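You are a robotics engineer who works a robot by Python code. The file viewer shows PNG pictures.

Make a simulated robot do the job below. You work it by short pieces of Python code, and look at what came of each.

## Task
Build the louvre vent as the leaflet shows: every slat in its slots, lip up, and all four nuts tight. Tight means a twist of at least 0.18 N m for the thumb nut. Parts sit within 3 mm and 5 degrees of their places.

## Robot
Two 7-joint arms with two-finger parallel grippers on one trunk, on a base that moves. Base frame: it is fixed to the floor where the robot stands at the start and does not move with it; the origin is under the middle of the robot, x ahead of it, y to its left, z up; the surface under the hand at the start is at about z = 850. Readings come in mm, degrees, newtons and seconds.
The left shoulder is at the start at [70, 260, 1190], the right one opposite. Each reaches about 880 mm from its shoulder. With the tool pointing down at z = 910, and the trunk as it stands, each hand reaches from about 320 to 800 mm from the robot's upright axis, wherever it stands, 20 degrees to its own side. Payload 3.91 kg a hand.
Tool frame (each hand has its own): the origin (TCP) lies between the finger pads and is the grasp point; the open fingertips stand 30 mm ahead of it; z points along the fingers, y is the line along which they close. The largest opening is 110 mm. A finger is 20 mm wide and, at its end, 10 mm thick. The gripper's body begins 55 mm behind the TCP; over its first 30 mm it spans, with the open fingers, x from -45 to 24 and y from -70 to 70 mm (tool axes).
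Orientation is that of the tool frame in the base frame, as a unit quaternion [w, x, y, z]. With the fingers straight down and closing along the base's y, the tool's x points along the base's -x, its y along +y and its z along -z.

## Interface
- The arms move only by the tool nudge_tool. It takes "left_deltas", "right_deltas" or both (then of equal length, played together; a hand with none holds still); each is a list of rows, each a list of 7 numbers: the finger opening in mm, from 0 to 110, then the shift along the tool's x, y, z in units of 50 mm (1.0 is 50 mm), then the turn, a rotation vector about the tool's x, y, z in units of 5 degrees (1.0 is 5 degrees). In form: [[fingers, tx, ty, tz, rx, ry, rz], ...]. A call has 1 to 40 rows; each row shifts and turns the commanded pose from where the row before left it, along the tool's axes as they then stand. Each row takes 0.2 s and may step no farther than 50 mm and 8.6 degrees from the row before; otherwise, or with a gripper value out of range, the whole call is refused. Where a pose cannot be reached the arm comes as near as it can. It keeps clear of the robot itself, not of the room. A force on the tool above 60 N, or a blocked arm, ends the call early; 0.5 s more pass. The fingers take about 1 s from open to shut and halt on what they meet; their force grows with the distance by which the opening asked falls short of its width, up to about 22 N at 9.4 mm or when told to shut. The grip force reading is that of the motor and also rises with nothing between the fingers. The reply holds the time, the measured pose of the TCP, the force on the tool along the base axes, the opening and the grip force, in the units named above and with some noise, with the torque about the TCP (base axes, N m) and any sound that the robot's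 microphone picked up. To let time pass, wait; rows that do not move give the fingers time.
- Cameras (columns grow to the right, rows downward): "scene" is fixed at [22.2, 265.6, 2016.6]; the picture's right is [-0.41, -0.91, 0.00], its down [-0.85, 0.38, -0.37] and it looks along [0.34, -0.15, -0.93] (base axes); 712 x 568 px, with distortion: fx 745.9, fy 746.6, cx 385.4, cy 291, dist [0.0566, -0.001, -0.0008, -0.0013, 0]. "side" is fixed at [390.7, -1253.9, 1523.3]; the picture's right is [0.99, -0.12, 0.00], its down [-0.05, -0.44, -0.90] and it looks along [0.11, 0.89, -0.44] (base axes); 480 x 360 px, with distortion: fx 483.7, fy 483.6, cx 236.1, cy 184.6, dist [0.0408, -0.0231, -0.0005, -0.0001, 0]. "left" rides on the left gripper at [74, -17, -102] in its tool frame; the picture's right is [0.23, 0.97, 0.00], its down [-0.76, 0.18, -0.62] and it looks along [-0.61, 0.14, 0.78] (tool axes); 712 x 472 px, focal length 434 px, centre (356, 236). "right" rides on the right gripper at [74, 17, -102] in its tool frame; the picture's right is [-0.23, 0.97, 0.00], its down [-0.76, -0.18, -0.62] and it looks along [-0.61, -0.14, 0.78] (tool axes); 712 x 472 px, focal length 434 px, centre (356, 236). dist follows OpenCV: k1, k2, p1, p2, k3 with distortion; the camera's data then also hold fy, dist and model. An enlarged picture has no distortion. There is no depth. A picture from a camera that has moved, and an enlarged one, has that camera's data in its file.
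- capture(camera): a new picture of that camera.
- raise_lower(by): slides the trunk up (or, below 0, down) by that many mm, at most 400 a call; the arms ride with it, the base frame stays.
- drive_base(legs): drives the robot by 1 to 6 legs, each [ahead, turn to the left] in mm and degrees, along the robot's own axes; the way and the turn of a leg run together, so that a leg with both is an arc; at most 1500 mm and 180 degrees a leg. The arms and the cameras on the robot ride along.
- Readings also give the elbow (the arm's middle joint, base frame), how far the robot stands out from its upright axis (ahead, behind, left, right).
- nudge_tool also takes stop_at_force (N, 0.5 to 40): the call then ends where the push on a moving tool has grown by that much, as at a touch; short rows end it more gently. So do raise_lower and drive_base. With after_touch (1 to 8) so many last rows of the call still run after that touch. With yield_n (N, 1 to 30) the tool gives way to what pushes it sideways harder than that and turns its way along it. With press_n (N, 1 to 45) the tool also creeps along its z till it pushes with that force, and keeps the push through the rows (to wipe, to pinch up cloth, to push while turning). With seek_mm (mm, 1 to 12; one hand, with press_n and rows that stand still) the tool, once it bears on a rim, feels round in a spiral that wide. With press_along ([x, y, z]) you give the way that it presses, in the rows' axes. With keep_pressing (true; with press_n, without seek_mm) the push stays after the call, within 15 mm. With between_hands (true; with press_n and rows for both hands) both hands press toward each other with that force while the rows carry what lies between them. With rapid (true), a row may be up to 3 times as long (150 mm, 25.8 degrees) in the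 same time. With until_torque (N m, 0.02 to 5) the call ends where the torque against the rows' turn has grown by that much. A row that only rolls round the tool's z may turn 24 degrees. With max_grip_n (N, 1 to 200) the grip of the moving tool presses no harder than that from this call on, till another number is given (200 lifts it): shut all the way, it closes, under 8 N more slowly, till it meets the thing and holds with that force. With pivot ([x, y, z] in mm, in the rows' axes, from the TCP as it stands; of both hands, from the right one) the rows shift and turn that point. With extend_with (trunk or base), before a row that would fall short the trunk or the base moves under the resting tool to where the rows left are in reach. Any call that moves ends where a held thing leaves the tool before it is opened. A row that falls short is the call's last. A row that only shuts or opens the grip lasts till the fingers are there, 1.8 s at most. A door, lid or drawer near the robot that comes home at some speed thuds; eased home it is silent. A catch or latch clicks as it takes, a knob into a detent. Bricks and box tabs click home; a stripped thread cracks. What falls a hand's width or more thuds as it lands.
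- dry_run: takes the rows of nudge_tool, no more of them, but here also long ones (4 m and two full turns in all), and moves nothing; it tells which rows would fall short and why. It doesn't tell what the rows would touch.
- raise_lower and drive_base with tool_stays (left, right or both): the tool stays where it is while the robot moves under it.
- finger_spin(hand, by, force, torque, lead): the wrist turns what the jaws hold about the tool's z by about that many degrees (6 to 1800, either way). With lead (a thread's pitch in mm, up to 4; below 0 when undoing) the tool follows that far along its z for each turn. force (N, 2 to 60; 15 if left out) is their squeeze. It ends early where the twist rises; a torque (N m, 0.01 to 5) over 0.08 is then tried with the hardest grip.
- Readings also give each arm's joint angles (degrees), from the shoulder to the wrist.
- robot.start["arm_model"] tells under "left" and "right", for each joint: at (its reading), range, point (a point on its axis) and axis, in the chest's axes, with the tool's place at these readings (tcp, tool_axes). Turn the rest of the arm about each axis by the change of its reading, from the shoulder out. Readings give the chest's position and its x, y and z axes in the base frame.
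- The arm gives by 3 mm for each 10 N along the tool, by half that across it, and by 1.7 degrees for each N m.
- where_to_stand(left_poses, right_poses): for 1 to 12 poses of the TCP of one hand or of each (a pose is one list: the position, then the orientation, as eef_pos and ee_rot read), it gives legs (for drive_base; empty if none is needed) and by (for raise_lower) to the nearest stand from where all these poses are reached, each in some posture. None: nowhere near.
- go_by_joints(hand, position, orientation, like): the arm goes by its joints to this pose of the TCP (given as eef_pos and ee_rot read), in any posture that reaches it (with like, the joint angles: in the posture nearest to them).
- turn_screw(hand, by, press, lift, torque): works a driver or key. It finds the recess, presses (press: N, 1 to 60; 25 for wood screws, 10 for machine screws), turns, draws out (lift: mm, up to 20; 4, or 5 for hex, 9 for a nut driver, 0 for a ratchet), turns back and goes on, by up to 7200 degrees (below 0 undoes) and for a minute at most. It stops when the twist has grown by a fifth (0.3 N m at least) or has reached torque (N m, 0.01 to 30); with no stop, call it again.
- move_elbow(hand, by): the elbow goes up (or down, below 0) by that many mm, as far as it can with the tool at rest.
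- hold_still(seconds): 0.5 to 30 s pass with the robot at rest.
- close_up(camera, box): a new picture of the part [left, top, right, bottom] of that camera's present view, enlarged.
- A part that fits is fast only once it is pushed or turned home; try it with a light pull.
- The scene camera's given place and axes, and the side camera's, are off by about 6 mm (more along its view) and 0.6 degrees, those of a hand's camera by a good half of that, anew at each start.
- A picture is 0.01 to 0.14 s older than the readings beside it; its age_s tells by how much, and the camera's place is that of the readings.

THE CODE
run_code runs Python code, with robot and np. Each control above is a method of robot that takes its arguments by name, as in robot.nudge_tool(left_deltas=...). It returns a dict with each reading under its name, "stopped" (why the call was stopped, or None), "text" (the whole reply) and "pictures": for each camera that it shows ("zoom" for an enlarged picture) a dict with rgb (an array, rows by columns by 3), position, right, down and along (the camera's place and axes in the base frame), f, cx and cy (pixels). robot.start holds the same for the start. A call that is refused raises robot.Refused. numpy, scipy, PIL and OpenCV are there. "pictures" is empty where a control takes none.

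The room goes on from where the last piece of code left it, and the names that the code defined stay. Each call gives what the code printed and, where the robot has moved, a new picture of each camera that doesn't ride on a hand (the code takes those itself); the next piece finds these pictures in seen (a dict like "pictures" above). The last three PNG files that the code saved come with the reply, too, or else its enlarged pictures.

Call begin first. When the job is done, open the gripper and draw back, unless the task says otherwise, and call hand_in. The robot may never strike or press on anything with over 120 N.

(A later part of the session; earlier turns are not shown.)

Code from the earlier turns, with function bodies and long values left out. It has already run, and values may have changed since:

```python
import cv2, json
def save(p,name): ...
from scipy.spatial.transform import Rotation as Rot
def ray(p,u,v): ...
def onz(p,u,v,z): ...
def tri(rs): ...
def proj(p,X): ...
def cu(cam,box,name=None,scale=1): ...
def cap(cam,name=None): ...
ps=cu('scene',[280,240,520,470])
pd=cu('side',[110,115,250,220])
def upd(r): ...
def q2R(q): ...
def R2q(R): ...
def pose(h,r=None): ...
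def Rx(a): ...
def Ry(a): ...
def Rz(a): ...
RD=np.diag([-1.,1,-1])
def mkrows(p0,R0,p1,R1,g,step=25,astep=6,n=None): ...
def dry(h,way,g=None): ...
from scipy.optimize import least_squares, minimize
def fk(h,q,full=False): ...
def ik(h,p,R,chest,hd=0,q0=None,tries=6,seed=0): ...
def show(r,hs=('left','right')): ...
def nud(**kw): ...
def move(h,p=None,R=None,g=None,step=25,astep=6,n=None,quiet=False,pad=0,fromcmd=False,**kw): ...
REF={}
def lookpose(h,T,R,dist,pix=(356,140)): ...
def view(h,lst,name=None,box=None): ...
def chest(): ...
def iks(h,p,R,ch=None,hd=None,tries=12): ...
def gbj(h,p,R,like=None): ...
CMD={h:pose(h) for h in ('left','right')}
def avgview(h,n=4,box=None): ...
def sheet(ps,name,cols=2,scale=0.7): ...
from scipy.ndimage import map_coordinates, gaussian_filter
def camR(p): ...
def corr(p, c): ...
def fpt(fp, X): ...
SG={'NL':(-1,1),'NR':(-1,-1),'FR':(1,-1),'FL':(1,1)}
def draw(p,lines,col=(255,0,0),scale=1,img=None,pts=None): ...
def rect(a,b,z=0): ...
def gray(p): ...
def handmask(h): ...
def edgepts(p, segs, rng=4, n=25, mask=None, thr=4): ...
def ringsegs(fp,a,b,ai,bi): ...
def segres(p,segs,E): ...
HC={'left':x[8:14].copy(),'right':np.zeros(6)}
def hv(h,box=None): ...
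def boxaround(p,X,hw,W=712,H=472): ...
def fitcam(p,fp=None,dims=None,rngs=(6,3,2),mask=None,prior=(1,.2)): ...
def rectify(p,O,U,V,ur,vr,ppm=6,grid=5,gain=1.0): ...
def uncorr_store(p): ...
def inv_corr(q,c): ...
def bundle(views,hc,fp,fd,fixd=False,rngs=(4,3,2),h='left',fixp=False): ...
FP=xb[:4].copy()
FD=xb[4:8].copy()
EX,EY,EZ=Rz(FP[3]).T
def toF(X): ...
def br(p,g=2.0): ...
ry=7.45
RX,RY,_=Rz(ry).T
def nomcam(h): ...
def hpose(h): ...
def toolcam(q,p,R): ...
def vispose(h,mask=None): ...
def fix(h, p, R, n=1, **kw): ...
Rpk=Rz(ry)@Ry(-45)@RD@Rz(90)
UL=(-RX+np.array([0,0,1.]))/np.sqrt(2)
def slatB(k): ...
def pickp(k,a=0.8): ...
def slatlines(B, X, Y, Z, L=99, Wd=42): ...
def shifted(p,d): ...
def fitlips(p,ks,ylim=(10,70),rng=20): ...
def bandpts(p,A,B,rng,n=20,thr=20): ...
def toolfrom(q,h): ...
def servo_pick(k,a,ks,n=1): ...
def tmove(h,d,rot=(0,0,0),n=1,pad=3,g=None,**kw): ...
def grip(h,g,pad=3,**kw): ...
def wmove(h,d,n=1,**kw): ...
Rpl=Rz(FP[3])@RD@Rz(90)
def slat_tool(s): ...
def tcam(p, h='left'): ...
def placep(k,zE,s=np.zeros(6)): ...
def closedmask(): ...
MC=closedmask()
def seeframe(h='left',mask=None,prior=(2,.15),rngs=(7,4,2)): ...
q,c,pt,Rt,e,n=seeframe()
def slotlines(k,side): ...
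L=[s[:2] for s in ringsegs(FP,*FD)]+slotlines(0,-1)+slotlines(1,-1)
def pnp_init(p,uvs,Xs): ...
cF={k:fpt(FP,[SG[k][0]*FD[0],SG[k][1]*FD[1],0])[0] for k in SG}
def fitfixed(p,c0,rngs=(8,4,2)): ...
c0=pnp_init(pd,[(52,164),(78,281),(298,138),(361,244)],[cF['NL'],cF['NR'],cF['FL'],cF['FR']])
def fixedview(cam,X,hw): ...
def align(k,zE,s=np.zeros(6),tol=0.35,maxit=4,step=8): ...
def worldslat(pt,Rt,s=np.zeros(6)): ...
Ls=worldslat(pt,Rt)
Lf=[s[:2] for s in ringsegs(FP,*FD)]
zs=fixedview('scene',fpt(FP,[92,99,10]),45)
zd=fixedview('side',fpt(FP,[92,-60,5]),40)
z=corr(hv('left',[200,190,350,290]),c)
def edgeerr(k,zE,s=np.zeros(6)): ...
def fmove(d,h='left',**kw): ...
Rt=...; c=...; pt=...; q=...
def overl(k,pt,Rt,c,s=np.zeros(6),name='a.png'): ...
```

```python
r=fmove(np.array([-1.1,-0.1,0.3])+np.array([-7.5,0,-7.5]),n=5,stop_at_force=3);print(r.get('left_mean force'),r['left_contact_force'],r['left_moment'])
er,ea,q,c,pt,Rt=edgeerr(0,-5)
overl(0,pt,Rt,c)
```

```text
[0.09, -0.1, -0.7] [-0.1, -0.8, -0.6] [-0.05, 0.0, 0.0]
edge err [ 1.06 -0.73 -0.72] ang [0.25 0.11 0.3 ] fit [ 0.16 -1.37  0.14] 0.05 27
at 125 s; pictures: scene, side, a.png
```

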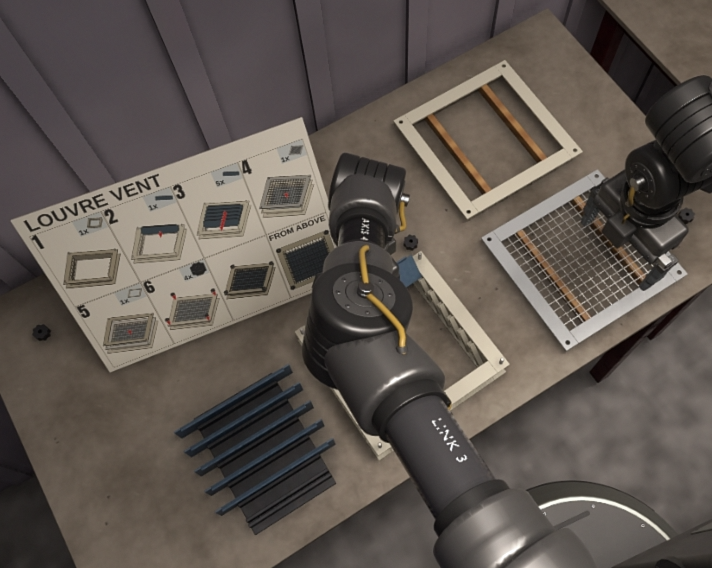

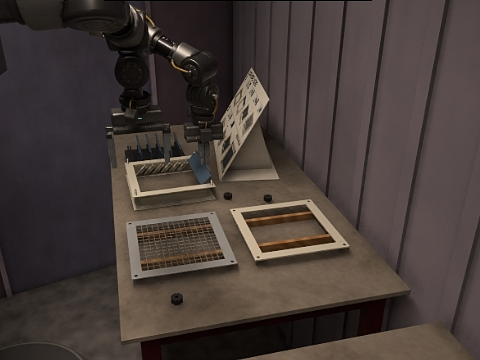

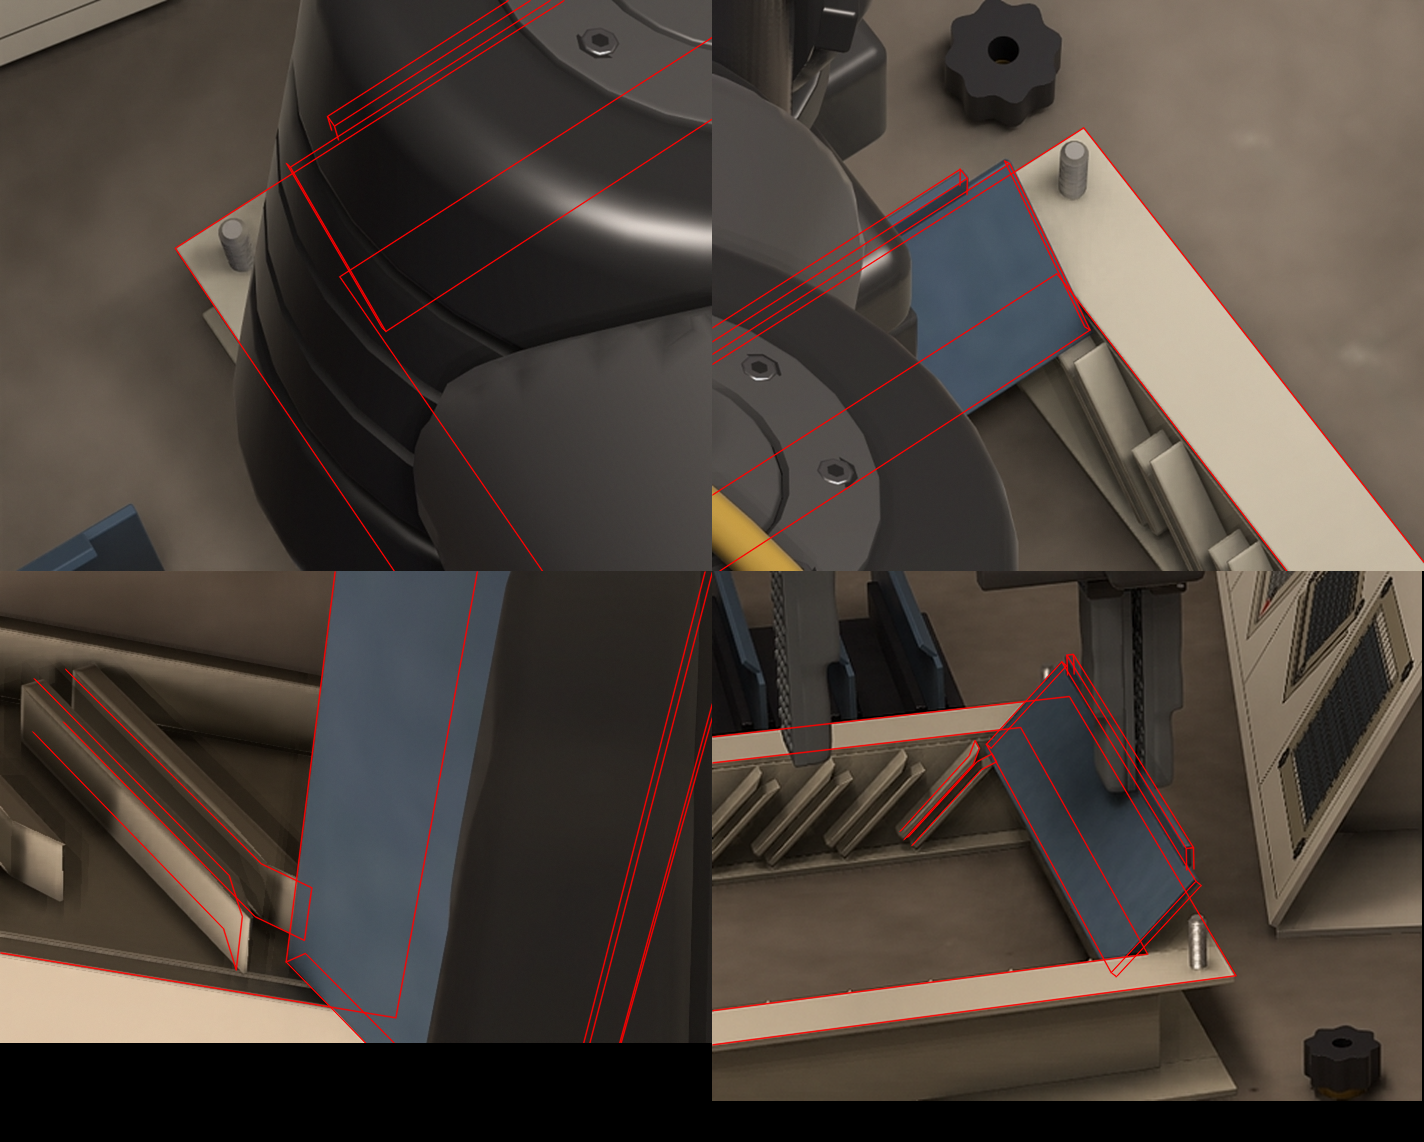

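```python
def ribsegs(ks,side=-1):
    sg=[]
    for k in ks:
        for (x,zz) in ((77.6,-3.1),(83.8,-9.3)):
            x=x-27*k
            A,B,C=fpt(FP,[[x,93.3*side,zz],[x,99*side,zz],[x-3,96*side,zz-2]])
            sg.append((A,B,C))
    return sg
def seeframe(h='left',mask=None,prior=(2,.1),rngs=(6,3,2),ks=range(6)):
    mask=MC if mask is None else mask
    f=hv(h);c=np.zeros(6)
    s1=ringsegs(FP,*FD);s2=ribsegs(ks)
    for rng in rngs:
        q=corr(f,c)
        E1=edgepts(q,s1,rng,n=40,mask=mask);E2=edgepts(q,s2,min(rng,4),n=4,mask=mask)
        s=least_squares(lambda c:np.r_[segres(corr(f,c),s1,E1)*2,segres(corr(f,c),s2,E2)*2,c[:3]/prior[0],c[3:]/prior[1]],c,loss='soft_l1',f_scale=.7);c=s.x
    q=corr(f,c);pt,Rt=toolfrom(q,h); return q,c,pt,Rt,np.median(np.abs(s.fun))/2,(len(E1),len(E2))
er,ea,q,c,pt,Rt=edgeerr(0,-5)
z=corr(hv('left',[130,190,350,290]),c)
sheet([draw(z,worldslat(pt,Rt)+slotlines(0,-1)+slotlines(1,-1)+slotlines(2,-1))],'a.png',1,1.5)
```

```text
edge err [ 0.   -0.4  -0.42] ang [0.23 0.11 0.28] fit [-0.73 -1.68 -0.45] 0.07 (26, 35)
at 125 s; pictures: a.png
```

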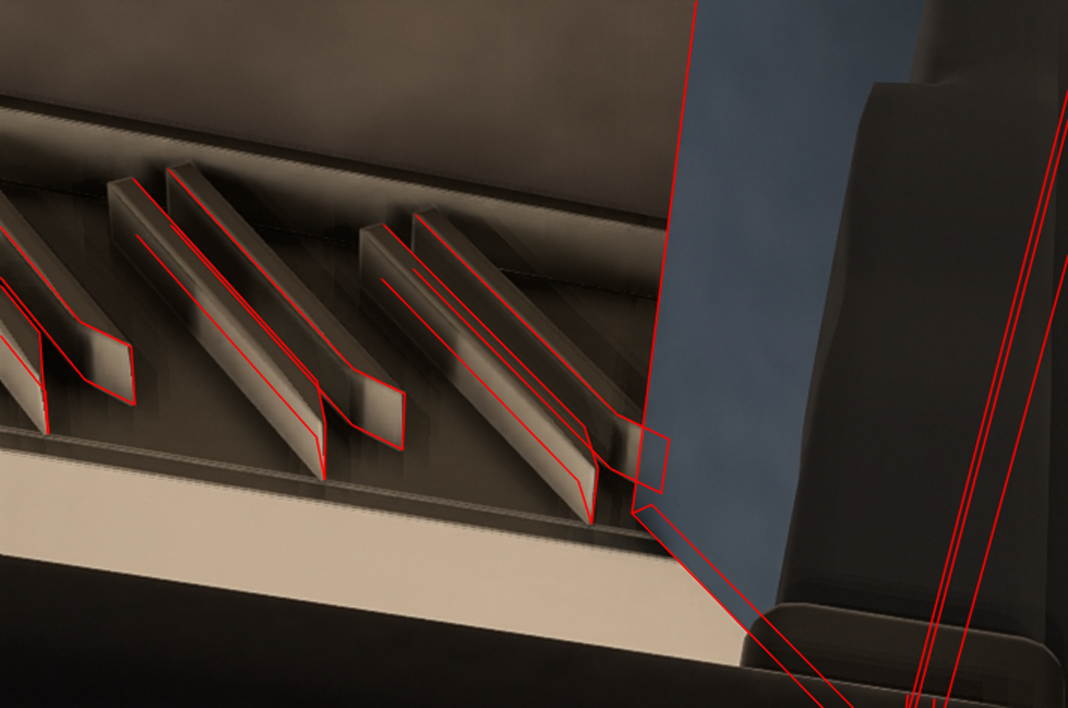

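```python
def slide(k,z0,z1,er,s=np.zeros(6),F=3):
    d=-er+np.array([z1-z0,0,z1-z0])
    r=fmove(d,n=int(np.ceil(np.linalg.norm(d)/3)),stop_at_force=F)
    print('  F',r.get('left_mean force'),r['left_contact_force'],r['left_moment'],r['left_gripper_width'])
    return r,edgeerr(k,z1,s)
r,(er,ea,q,c,pt,Rt)=slide(0,-5,-14,er)
if not r['stopped']: r,(er,ea,q,c,pt,Rt)=slide(0,-14,-26,er)
overl(0,pt,Rt,c)
```

```text
F [-0.36, -0.12, -0.78] [0.4, 0.0, 0.1] [-0.01, 0.02, 0.01] 1.9
edge err [-0.48  1.01  1.07] ang [0.25 0.09 0.25] fit [-0.31  0.02 -0.54] 0.08 (36, 32)
  F [-0.55, 0.81, 0.2] [-0.5, 0.7, -0.5] [-0.08, 0.03, -0.07] 1.9
edge err [0.26 0.48 0.23] ang [0.35 0.25 0.23] fit [ 0.2   0.32 -0.34] 0.17 (8, 14)
at 128 s; pictures: scene, side, a.png
```

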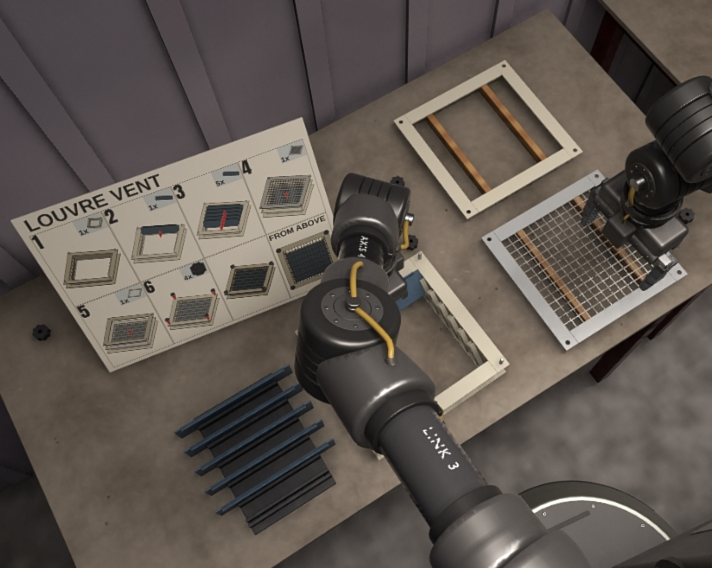

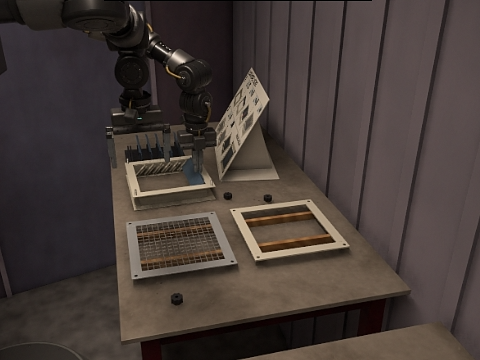

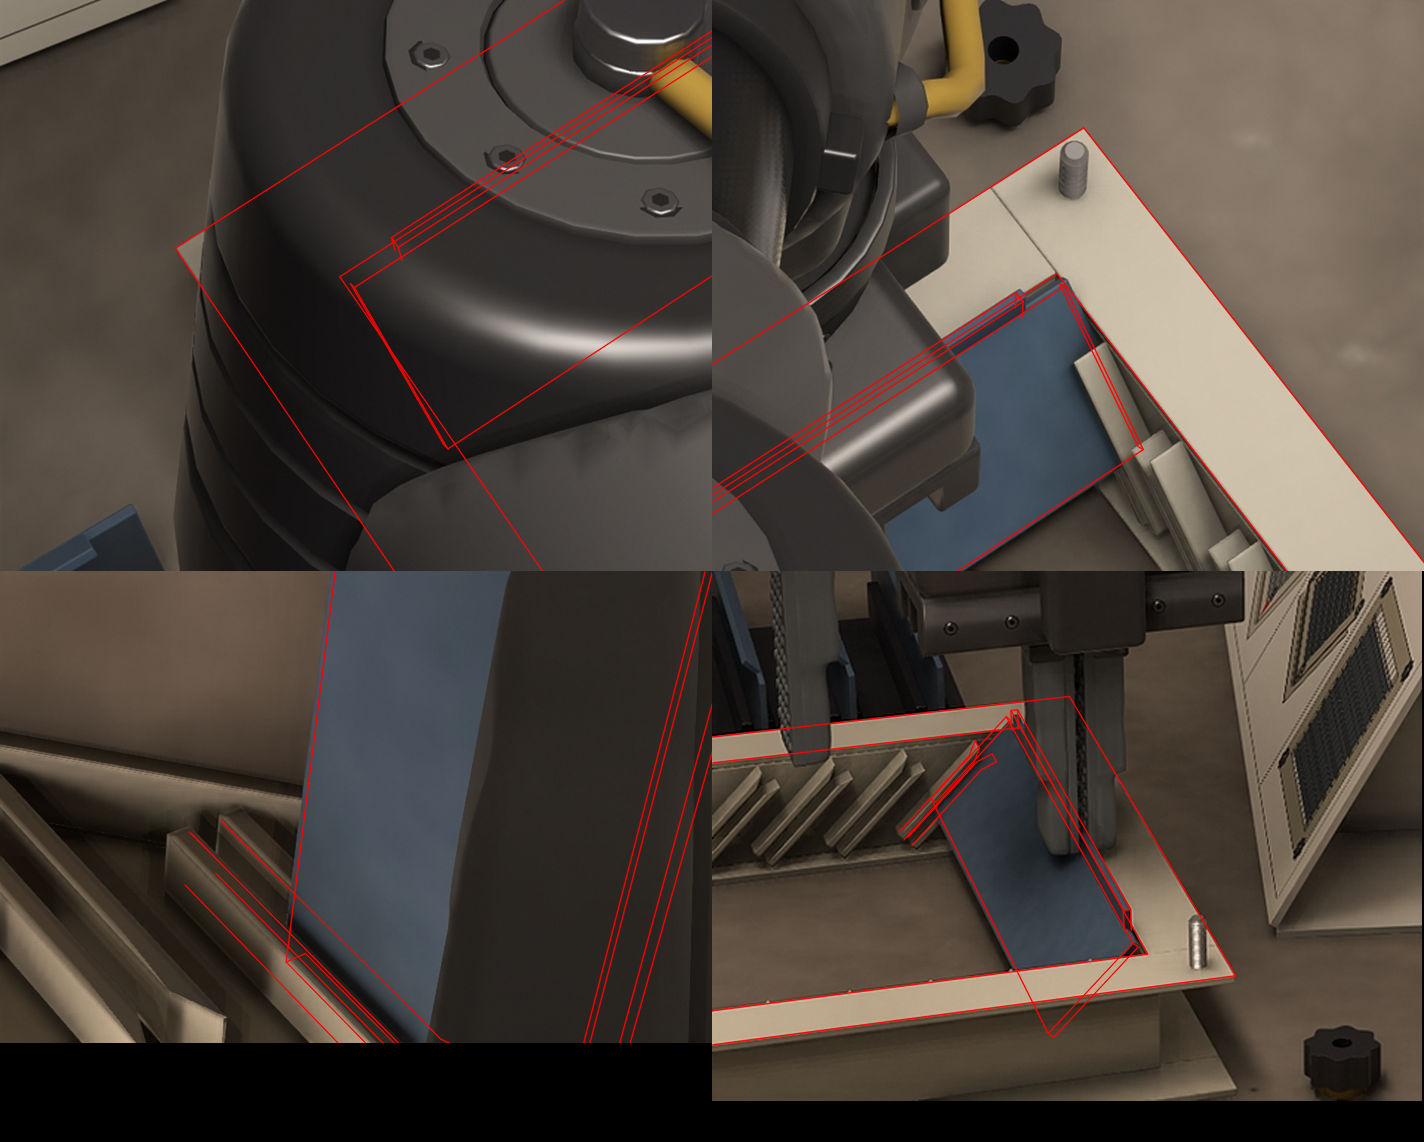

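```python
r=fmove(np.array([-0.3,0.4,0.3])+np.array([-7,0,-7]),n=4,stop_at_force=3);print(r.get('left_mean force'),r['left_moment'],toF(pose('left')[0]))
if not r['stopped']:
    r=fmove(np.array([-6.5,0,-6.5]),n=5,stop_at_force=2.5);print(r.get('left_mean force'),r['left_moment'],toF(pose('left')[0]))
print(toF(placep(0,-40.6)))
a,Rt,b=hpose('left');overl(0,(a+b)/2,Rt,np.zeros(6))
```

```text
STOPPED stopped in row 4 (left hand): the force on the tool changed by as much as was asked; the commanded pose now lies on the row's line, as far along as the tool got
None [-0.02, -0.02, -0.07] [ 88.24 -14.64  31.67]
[ 76.2 -14.   20.6]
at 130 s; pictures: scene, side, a.png
```

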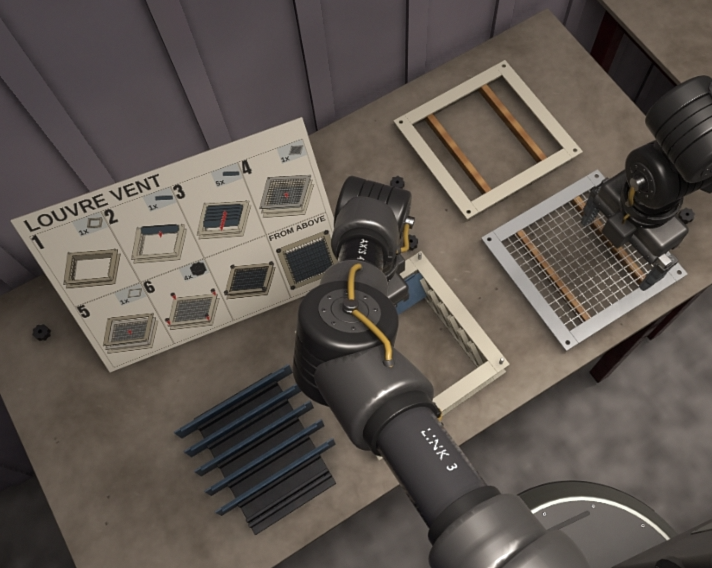

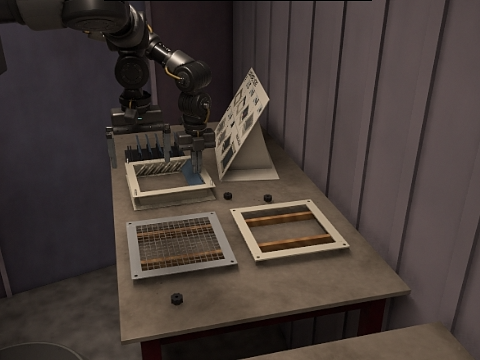

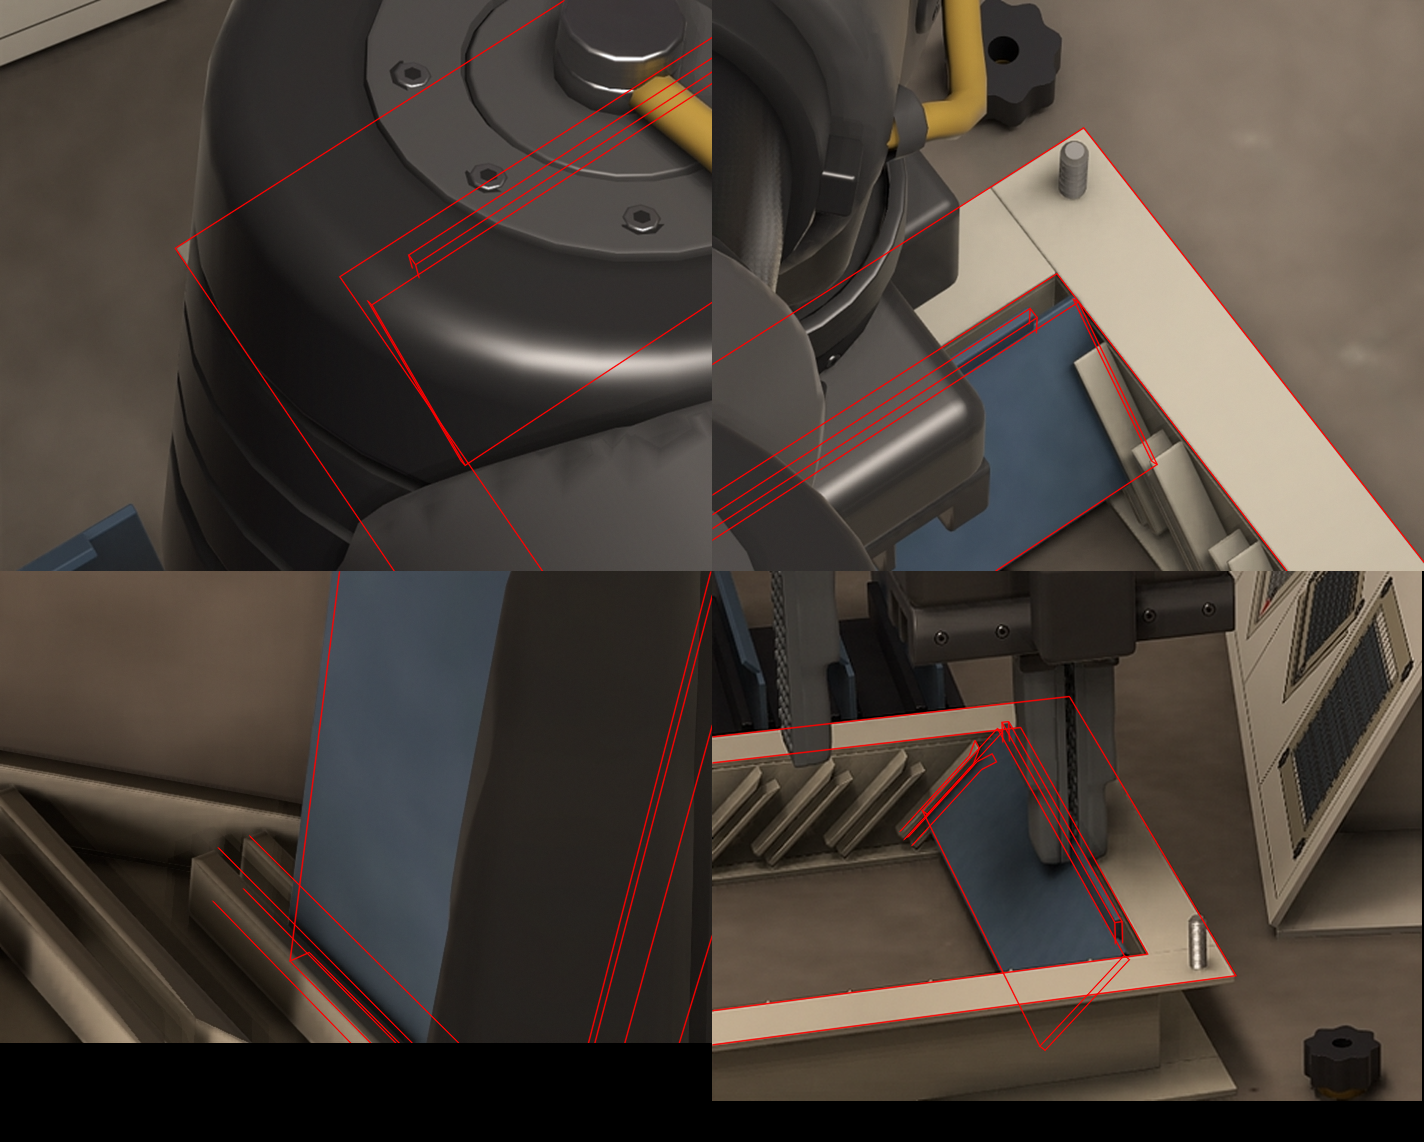

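```python
r=fmove([1.2,0,1.2],n=1);print(r.get('left_mean force'),r['left_moment'],toF(pose('left')[0]))
for g in (6,10,14,18,24): r=grip('left',g,pad=2)
print(r['text'][-300:])
r=fmove([-20,0,60],n=3)
def seated(k,zE=-40.6):
    E=fpt(FP,[86.8-27*k+zE,0,zE])[0]; Z=(EX+EZ)/np.sqrt(2);X=(EX-EZ)/np.sqrt(2)
    return slatlines(E+Z*42,X,EY,Z)
Lf=[a[:2] for a in ringsegs(FP,*FD)]
zr=fixedview('scene',fpt(FP,[70,-99,-10]),45); zd=fixedview('side',fpt(FP,[70,30,-10]),40)
sheet([draw(zr,seated(0)+Lf),draw(zd,seated(0)+Lf,scale=1.48),hv('left')],'a.png',2,1)
```

```text
[-0.89, 1.25, -0.12] [0.08, 0.04, 0.01] [ 89.44 -16.47  34.37]
grip left 5.5 0.1 [-0.28, 0.57, 0.16] [0.03, 0.0, 0.04] None {}
grip left 9.3 0.0 [-0.02, 0.02, 0.07] [0.03, 0.0, -0.03] None {}
grip left 14.4 0.0 [0.18, 0.04, -0.06] [-0.02, 0.01, 0.01] None {}
grip left 18.3 0.0 [0.19, 0.16, -0.2] [0.0, -0.01, 0.01] None {}
grip left 24.4 0.0 [-0.12, -0.01, 0.17] [-0.02, -0.01, 0.02] None {}
a turn about the tool's z of: [250.0, -340.0]
trunk travel left (down, up): [-921.0, 19.0]
robot x, y, heading: [-169.8, -104.2, -0.9]
stands out: [669.0, 284.0, 407.0, 369.0]
chest position: [-171.2, -105.5, 1410.8]
chest axes: [[0.9999, -0.0151, -0.0002], [0.0151, 0.9999, 0.0], [0.0002, 0.0, 1.0]]
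at 137 s; pictures: scene, side, a.png
```

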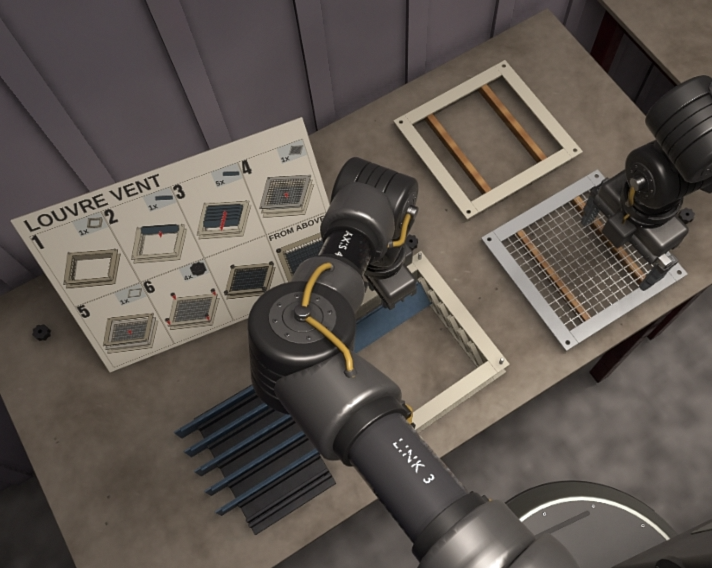

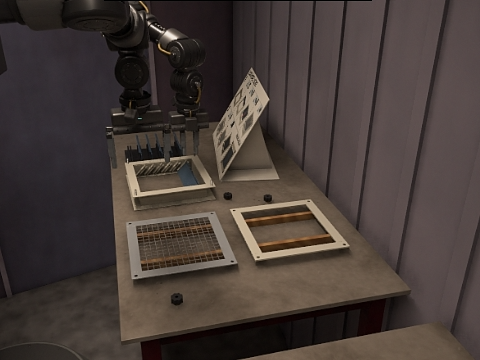

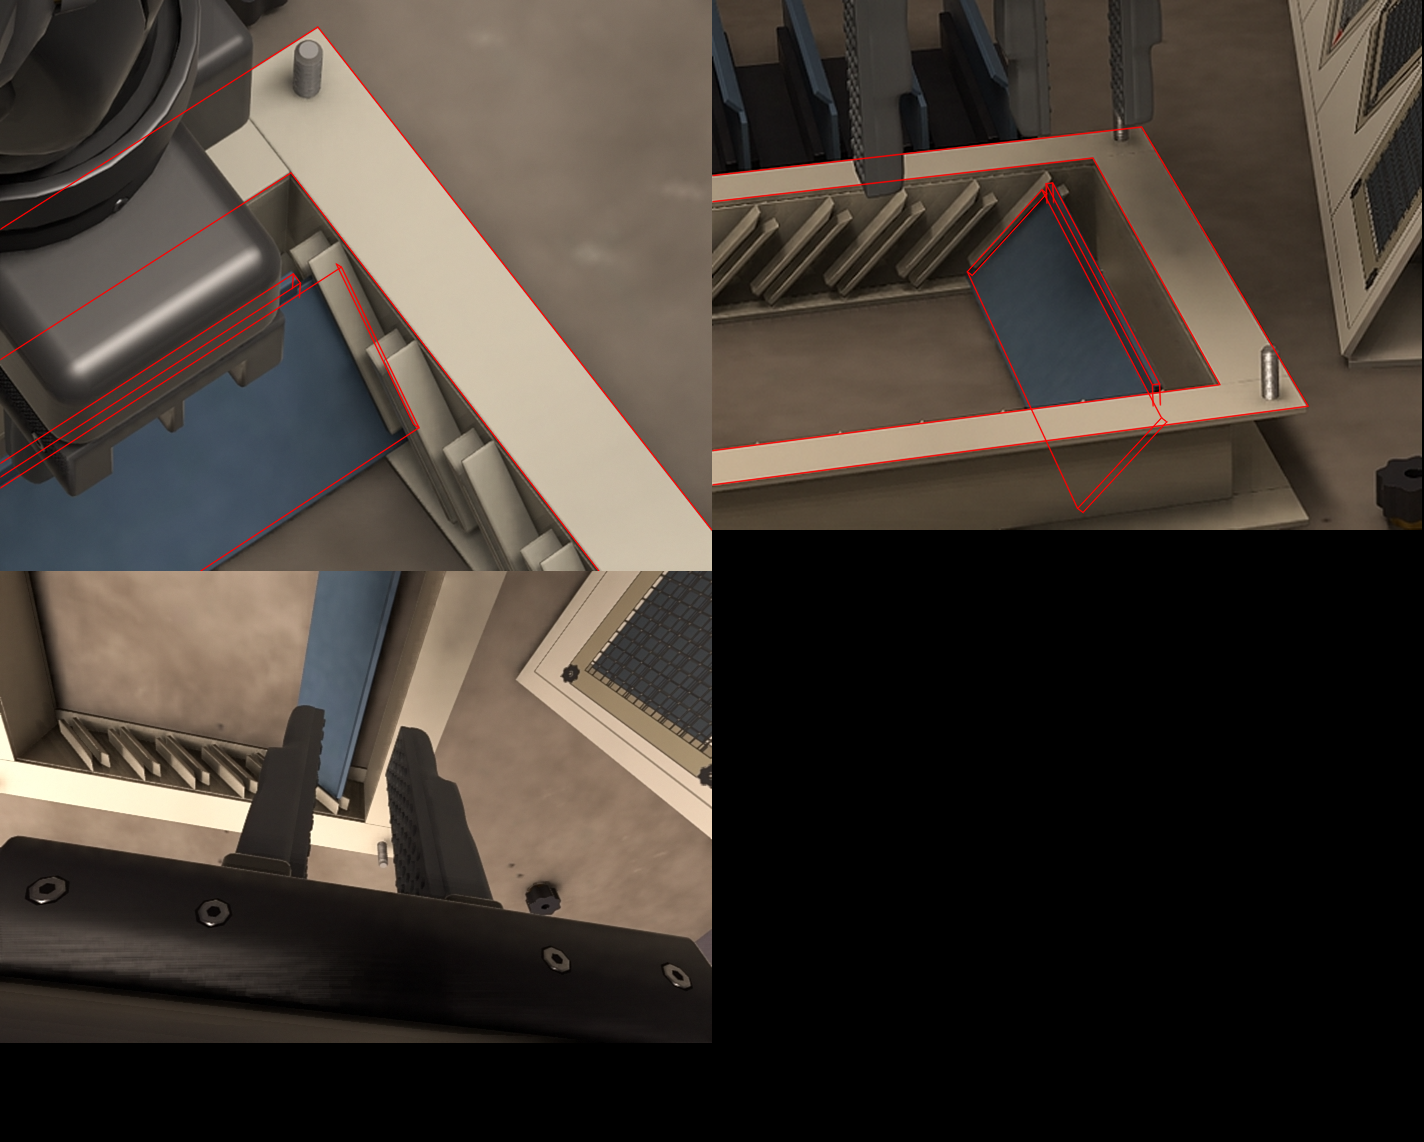

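```python
def fitlips(p,ks,ylim=(0,40),rng=28,c0=(-2.3,-.5),sd=1.0,verbose=False):
    sg=[(slatB(k)+UL*8+RY*ylim[0],slatB(k)+UL*8+RY*ylim[1]) for k in ks]
    def mk(c): return corr(shifted(p,RX*c[0]+EZ*c[1]),np.r_[0,0,0,c[2:5]])
    ci=np.r_[c0,0,0,0];E=[];ns=[]
    for i,(A,B) in enumerate(sg):
        b=bandpts(mk(ci),A,B,rng);E+=[(i,u,v) for u,v,w in b];ns.append(len(b))
    E=np.array(E)
    s=least_squares(lambda c:np.r_[segres(mk(c),sg,E)/1.5,(c[:2]-c0)/sd,c[2:]/0.07],ci,loss='soft_l1')
    print('lips',ns,'fit',s.x,round(np.median(np.abs(s.fun))*1.5,2),end=' ');return s.x,mk(s.x)
def pick_approach(k):
    ks=list(range(k,6))[:5]
    move('left',[270+20*k,320,1020],Rz(ry)@RD@Rz(90),g=14,quiet=True,step=35)
    move('left',pickp(k,50),Rpk,quiet=True,pad=3,step=30)
    a,Rh,b=hpose('left');CMD['left']=((a+b)/2,Rpk)
    wmove('left',pickp(k,18)-(a+b)/2+RX*2,n=3)
    for a0,a1 in ((18,6),(6,1.5)):
        e,q=servo_pick(k,a0,ks)
        assert np.abs(e).max()<6
        r=tmove('left',[-e[0] if a0>10 else 0,-e[1],-e[2]+a0-a1],n=3)
    e,q=servo_pick(k,1.5,ks)
    if abs(e[1])>.7 or abs(e[2])>.6:
        r=tmove('left',[0,-e[1],-e[2]]); e,q=servo_pick(k,1.5,ks)
    print(r['left_mean force'])
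    return e,q
def pick_lift(k):
    a,Rh,b=hpose('left'); ey=np.degrees(Rot.from_matrix(Rpk.T@Rh).as_rotvec())
    grip('left',6,pad=1);r=grip('left',0,pad=4)
    assert 1<r['left_gripper_width']<3.2
    CMD['left']=(pickp(k,1.5),Rpk)
    r=wmove('left',[0,0,20],n=5);print(r['left_mean force'],r['left_gripper_width'])
    r=wmove('left',[0,0,60],n=3,pad=1)
    r=move('left',[300,290,1020],Rpl,step=25,astep=6,pad=3,quiet=True)
    return ey
def inhand(s,name='b.png'):
    L=slatlines(*slat_tool(s))
    z=hv('left',[200,190,350,290]);z2=hv('left',[240,5,450,145])
    sheet([draw(tcam(dict(z,rgb=br(z,1.3))),L),draw(tcam(dict(z2,rgb=br(z2,1.3))),L)],name,2,1)
    return z,z2
e,q=pick_approach(1)
sheet([br(q)],'a.png',1,1)
```

```text
lips [18, 19, 19, 20, 0] fit [-1.87  0.52  0.   -0.    0.01] 0.06 tool err [1.6  1.38 0.68] [ 0.11 -0.26 -0.16]
lips [18, 18, 19, 19, 0] fit [-1.59 -0.57  0.01 -0.01 -0.  ] 0.07 tool err [-1.47  0.97 -0.35] [ 0.18 -0.36 -0.12]
lips [10, 19, 20, 17, 2] fit [-0.85  0.75  0.   -0.01 -0.01] 0.09 tool err [-0.99  0.03  1.33] [ 0.22 -0.22 -0.15]
lips [18, 18, 19, 18, 0] fit [-3.15 -0.54 -0.    0.01  0.01] 0.05 tool err [-2.36 -0.24 -0.05] [ 0.22 -0.33 -0.13]
[0.16, -0.51, 0.18]
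at 147 s; pictures: scene, side, a.png
```

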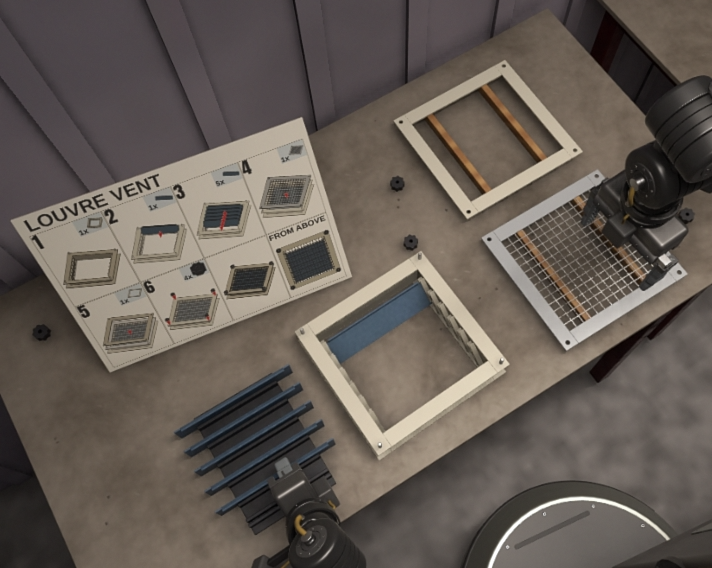

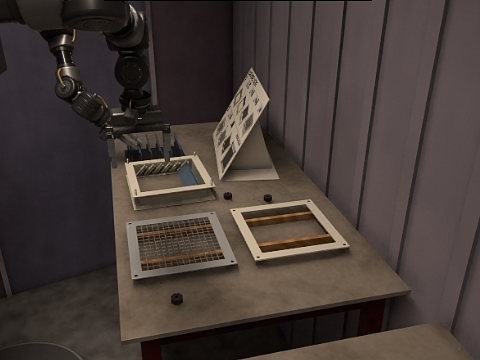

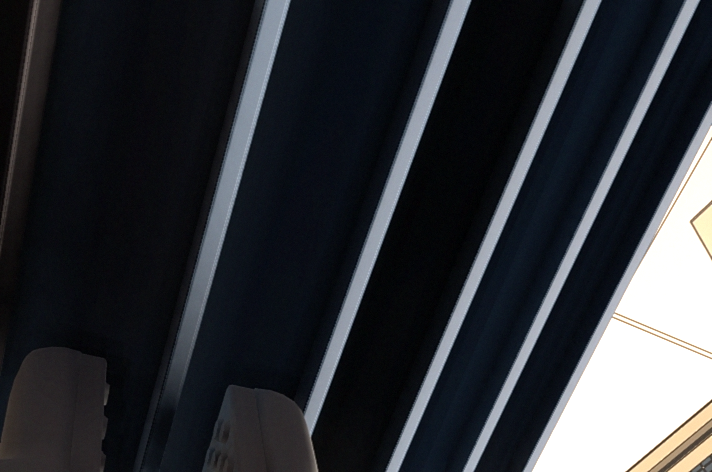

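```python
def fitinhand(ey,name='b.png'):
    zs=[tcam(hv('left',[200,190,350,290])),tcam(hv('left',[240,5,450,145]))]
    for z in zs:
        im=z['rgb'].astype(float); z['gray']=gaussian_filter(150*(im[...,2]-im[...,0])/(im.sum(2)/3+15),1.0)
    def segs(s):
        B,X,Y,Z=slat_tool(s);lo=B-X*1.25-Z*42
        return [(lo-Y*97,lo-Y*45,lo+Z*10-Y*70),(lo-Y*99+Z*1,lo-Y*99+Z*11,lo+Z*5-Y*90),(lo-Y*25,lo+Y*28,lo+Z*10)]
    s0=np.array([0,0,0,0,-ey[1],0.]);s=s0.copy()
    for rng in (25,8,4):
        Es=[edgepts(z,segs(s),rng,n=20,thr=2) for z in zs]
        Es[0]=Es[0][Es[0][:,0]<2];Es[1]=Es[1][Es[1][:,0]==2]
        so=least_squares(lambda s:np.r_[np.concatenate([segres(z,segs(s),E) for z,E in zip(zs,Es)])/1.0,(s-s0)/[2,.1,.3,.6,.1,.15]],s,loss='soft_l1');s=so.x
    print('in hand',s,[np.bincount(E[:,0].astype(int),minlength=3) for E in Es],round(np.median(np.abs(so.fun)),2))
    L=slatlines(*slat_tool(s))
    sheet([draw(dict(z,rgb=br(z,1.3)),L) for z in zs],name,2,1)
    return s
ey=pick_lift(1)
sH=fitinhand(ey)
```

```text
grip left 6.6 0.1 [0.03, 0.06, -0.28] [-0.01, 0.02, -0.04] None {}
grip left 1.6 21.5 [-0.31, 0.11, -0.08] [0.04, 0.01, 0.0] None {}
[0.06, 0.38, -0.57] 1.6
in hand [ 2.63 -0.08 -0.01  0.51  0.35 -0.02] [array([18, 20,  0]), array([ 0,  0, 18])] 0.16
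at 155 s; pictures: scene, side, b.png
```

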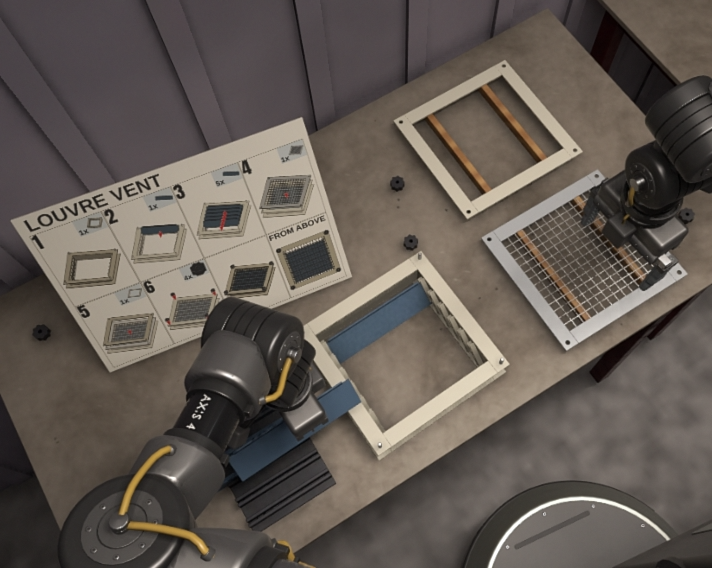

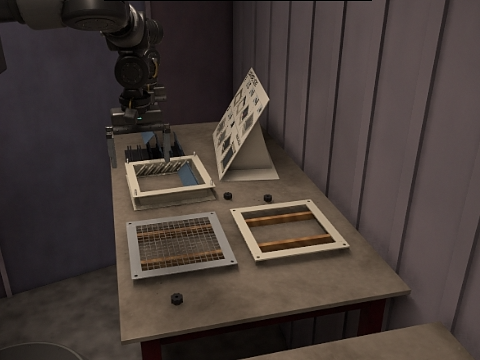

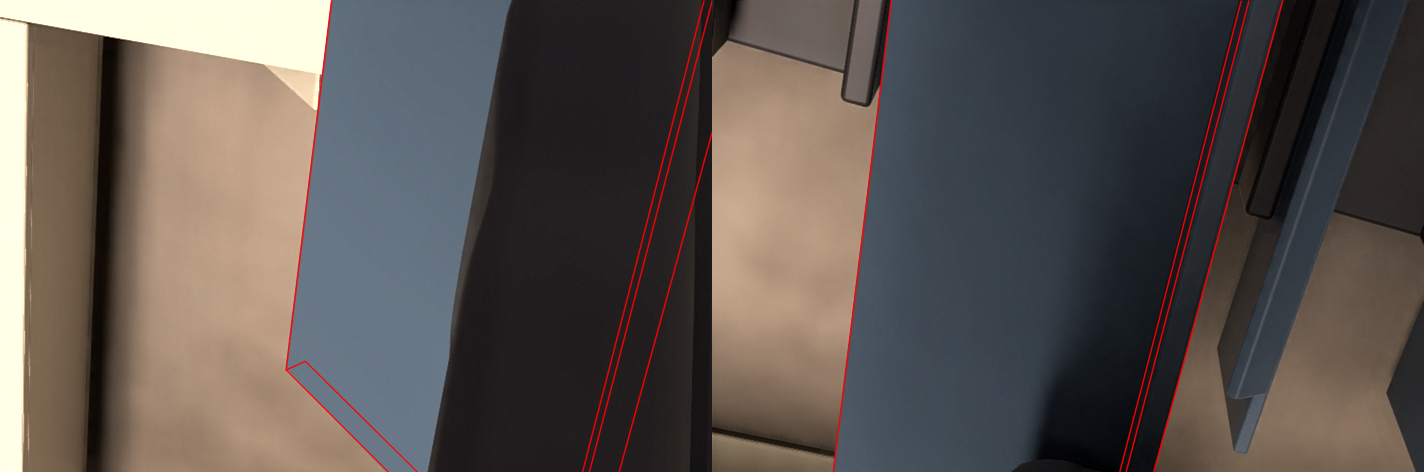

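```python
move('left',placep(1,40,sH),Rpl,step=30,pad=3,quiet=True)
z=cu('scene',[160,350,370,540])
sheet([br(REF['rack'],1.6),br(z,1.6)],'a.png',2,1)
```

```text
at 157 s; pictures: scene, side, a.png
```

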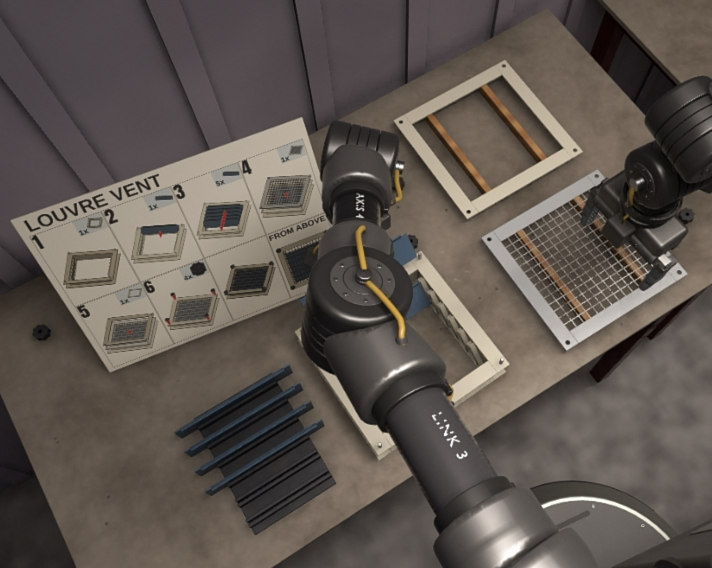

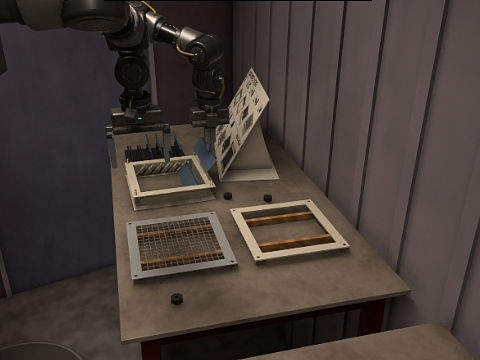

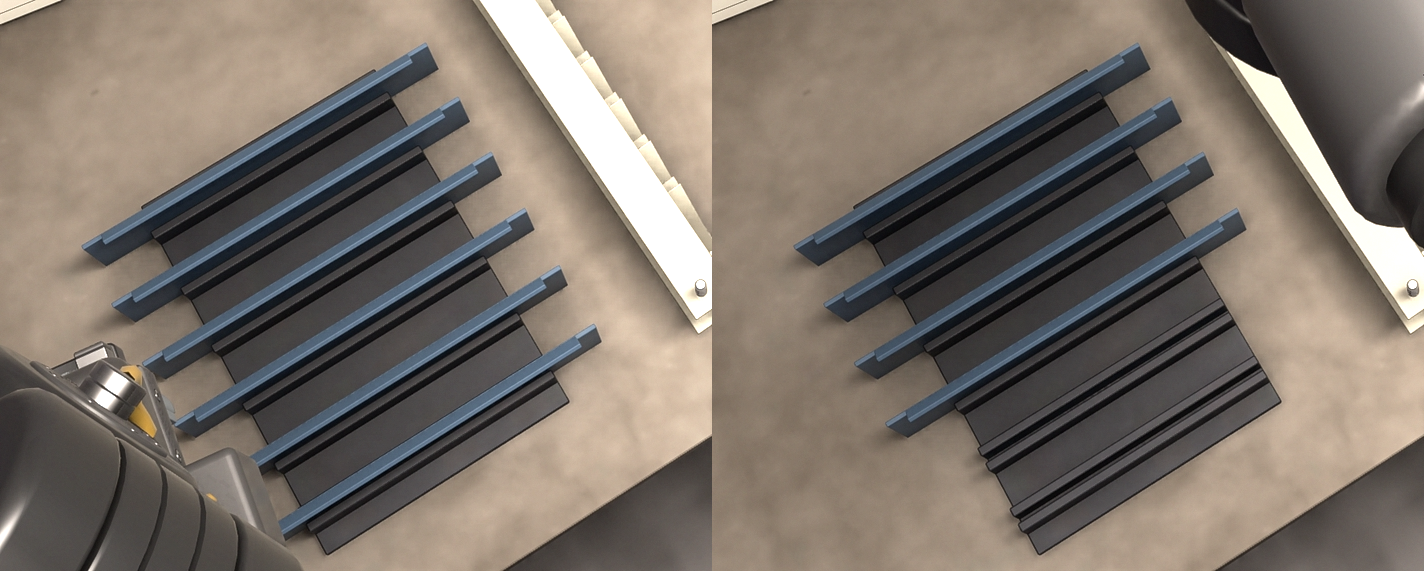

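```python
def lineup(k,s):
    er,ea,q,c,pt,Rt=edgeerr(k,10,s)
    r=fmove(-er,n=3)
    for i in range(5):
        er,ea,q,c,pt,Rt=edgeerr(k,3,s)
        if abs(er[1])<.35 and abs(er[0]-er[2])<1.2 and abs(er[2])<1: break
        if i==4: break
        r=fmove(-er*(1 if i==0 else .8),n=2 if i==0 else 1)
    return er,ea,q,c,pt,Rt
er,ea,q,c,pt,Rt=lineup(1,sH)
overl(1,pt,Rt,c,sH)
```

```text
edge err [31.04 -1.54 31.06] ang [-0.11 -0.18 -0.3 ] fit [ 1.55 -0.55 -0.74] 0.07 (56, 40)
edge err [ 5.97 -0.84  5.99] ang [-0.06 -0.22 -0.29] fit [-0.22 -1.41 -0.53] 0.08 (63, 37)
edge err [-0.67  1.44  0.38] ang [ 0.03 -0.29 -0.3 ] fit [ 0.51 -0.64 -0.4 ] 0.12 (39, 36)
edge err [ 0.45  0.5  -0.31] ang [-0.01 -0.32 -0.27] fit [ 0.84 -0.84  0.35] 0.11 (39, 40)
edge err [ 0.47 -0.31  0.55] ang [-0.31  0.01 -0.35] fit [0.27 0.37 0.33] 0.1 (50, 39)
at 162 s; pictures: scene, side, a.png
```

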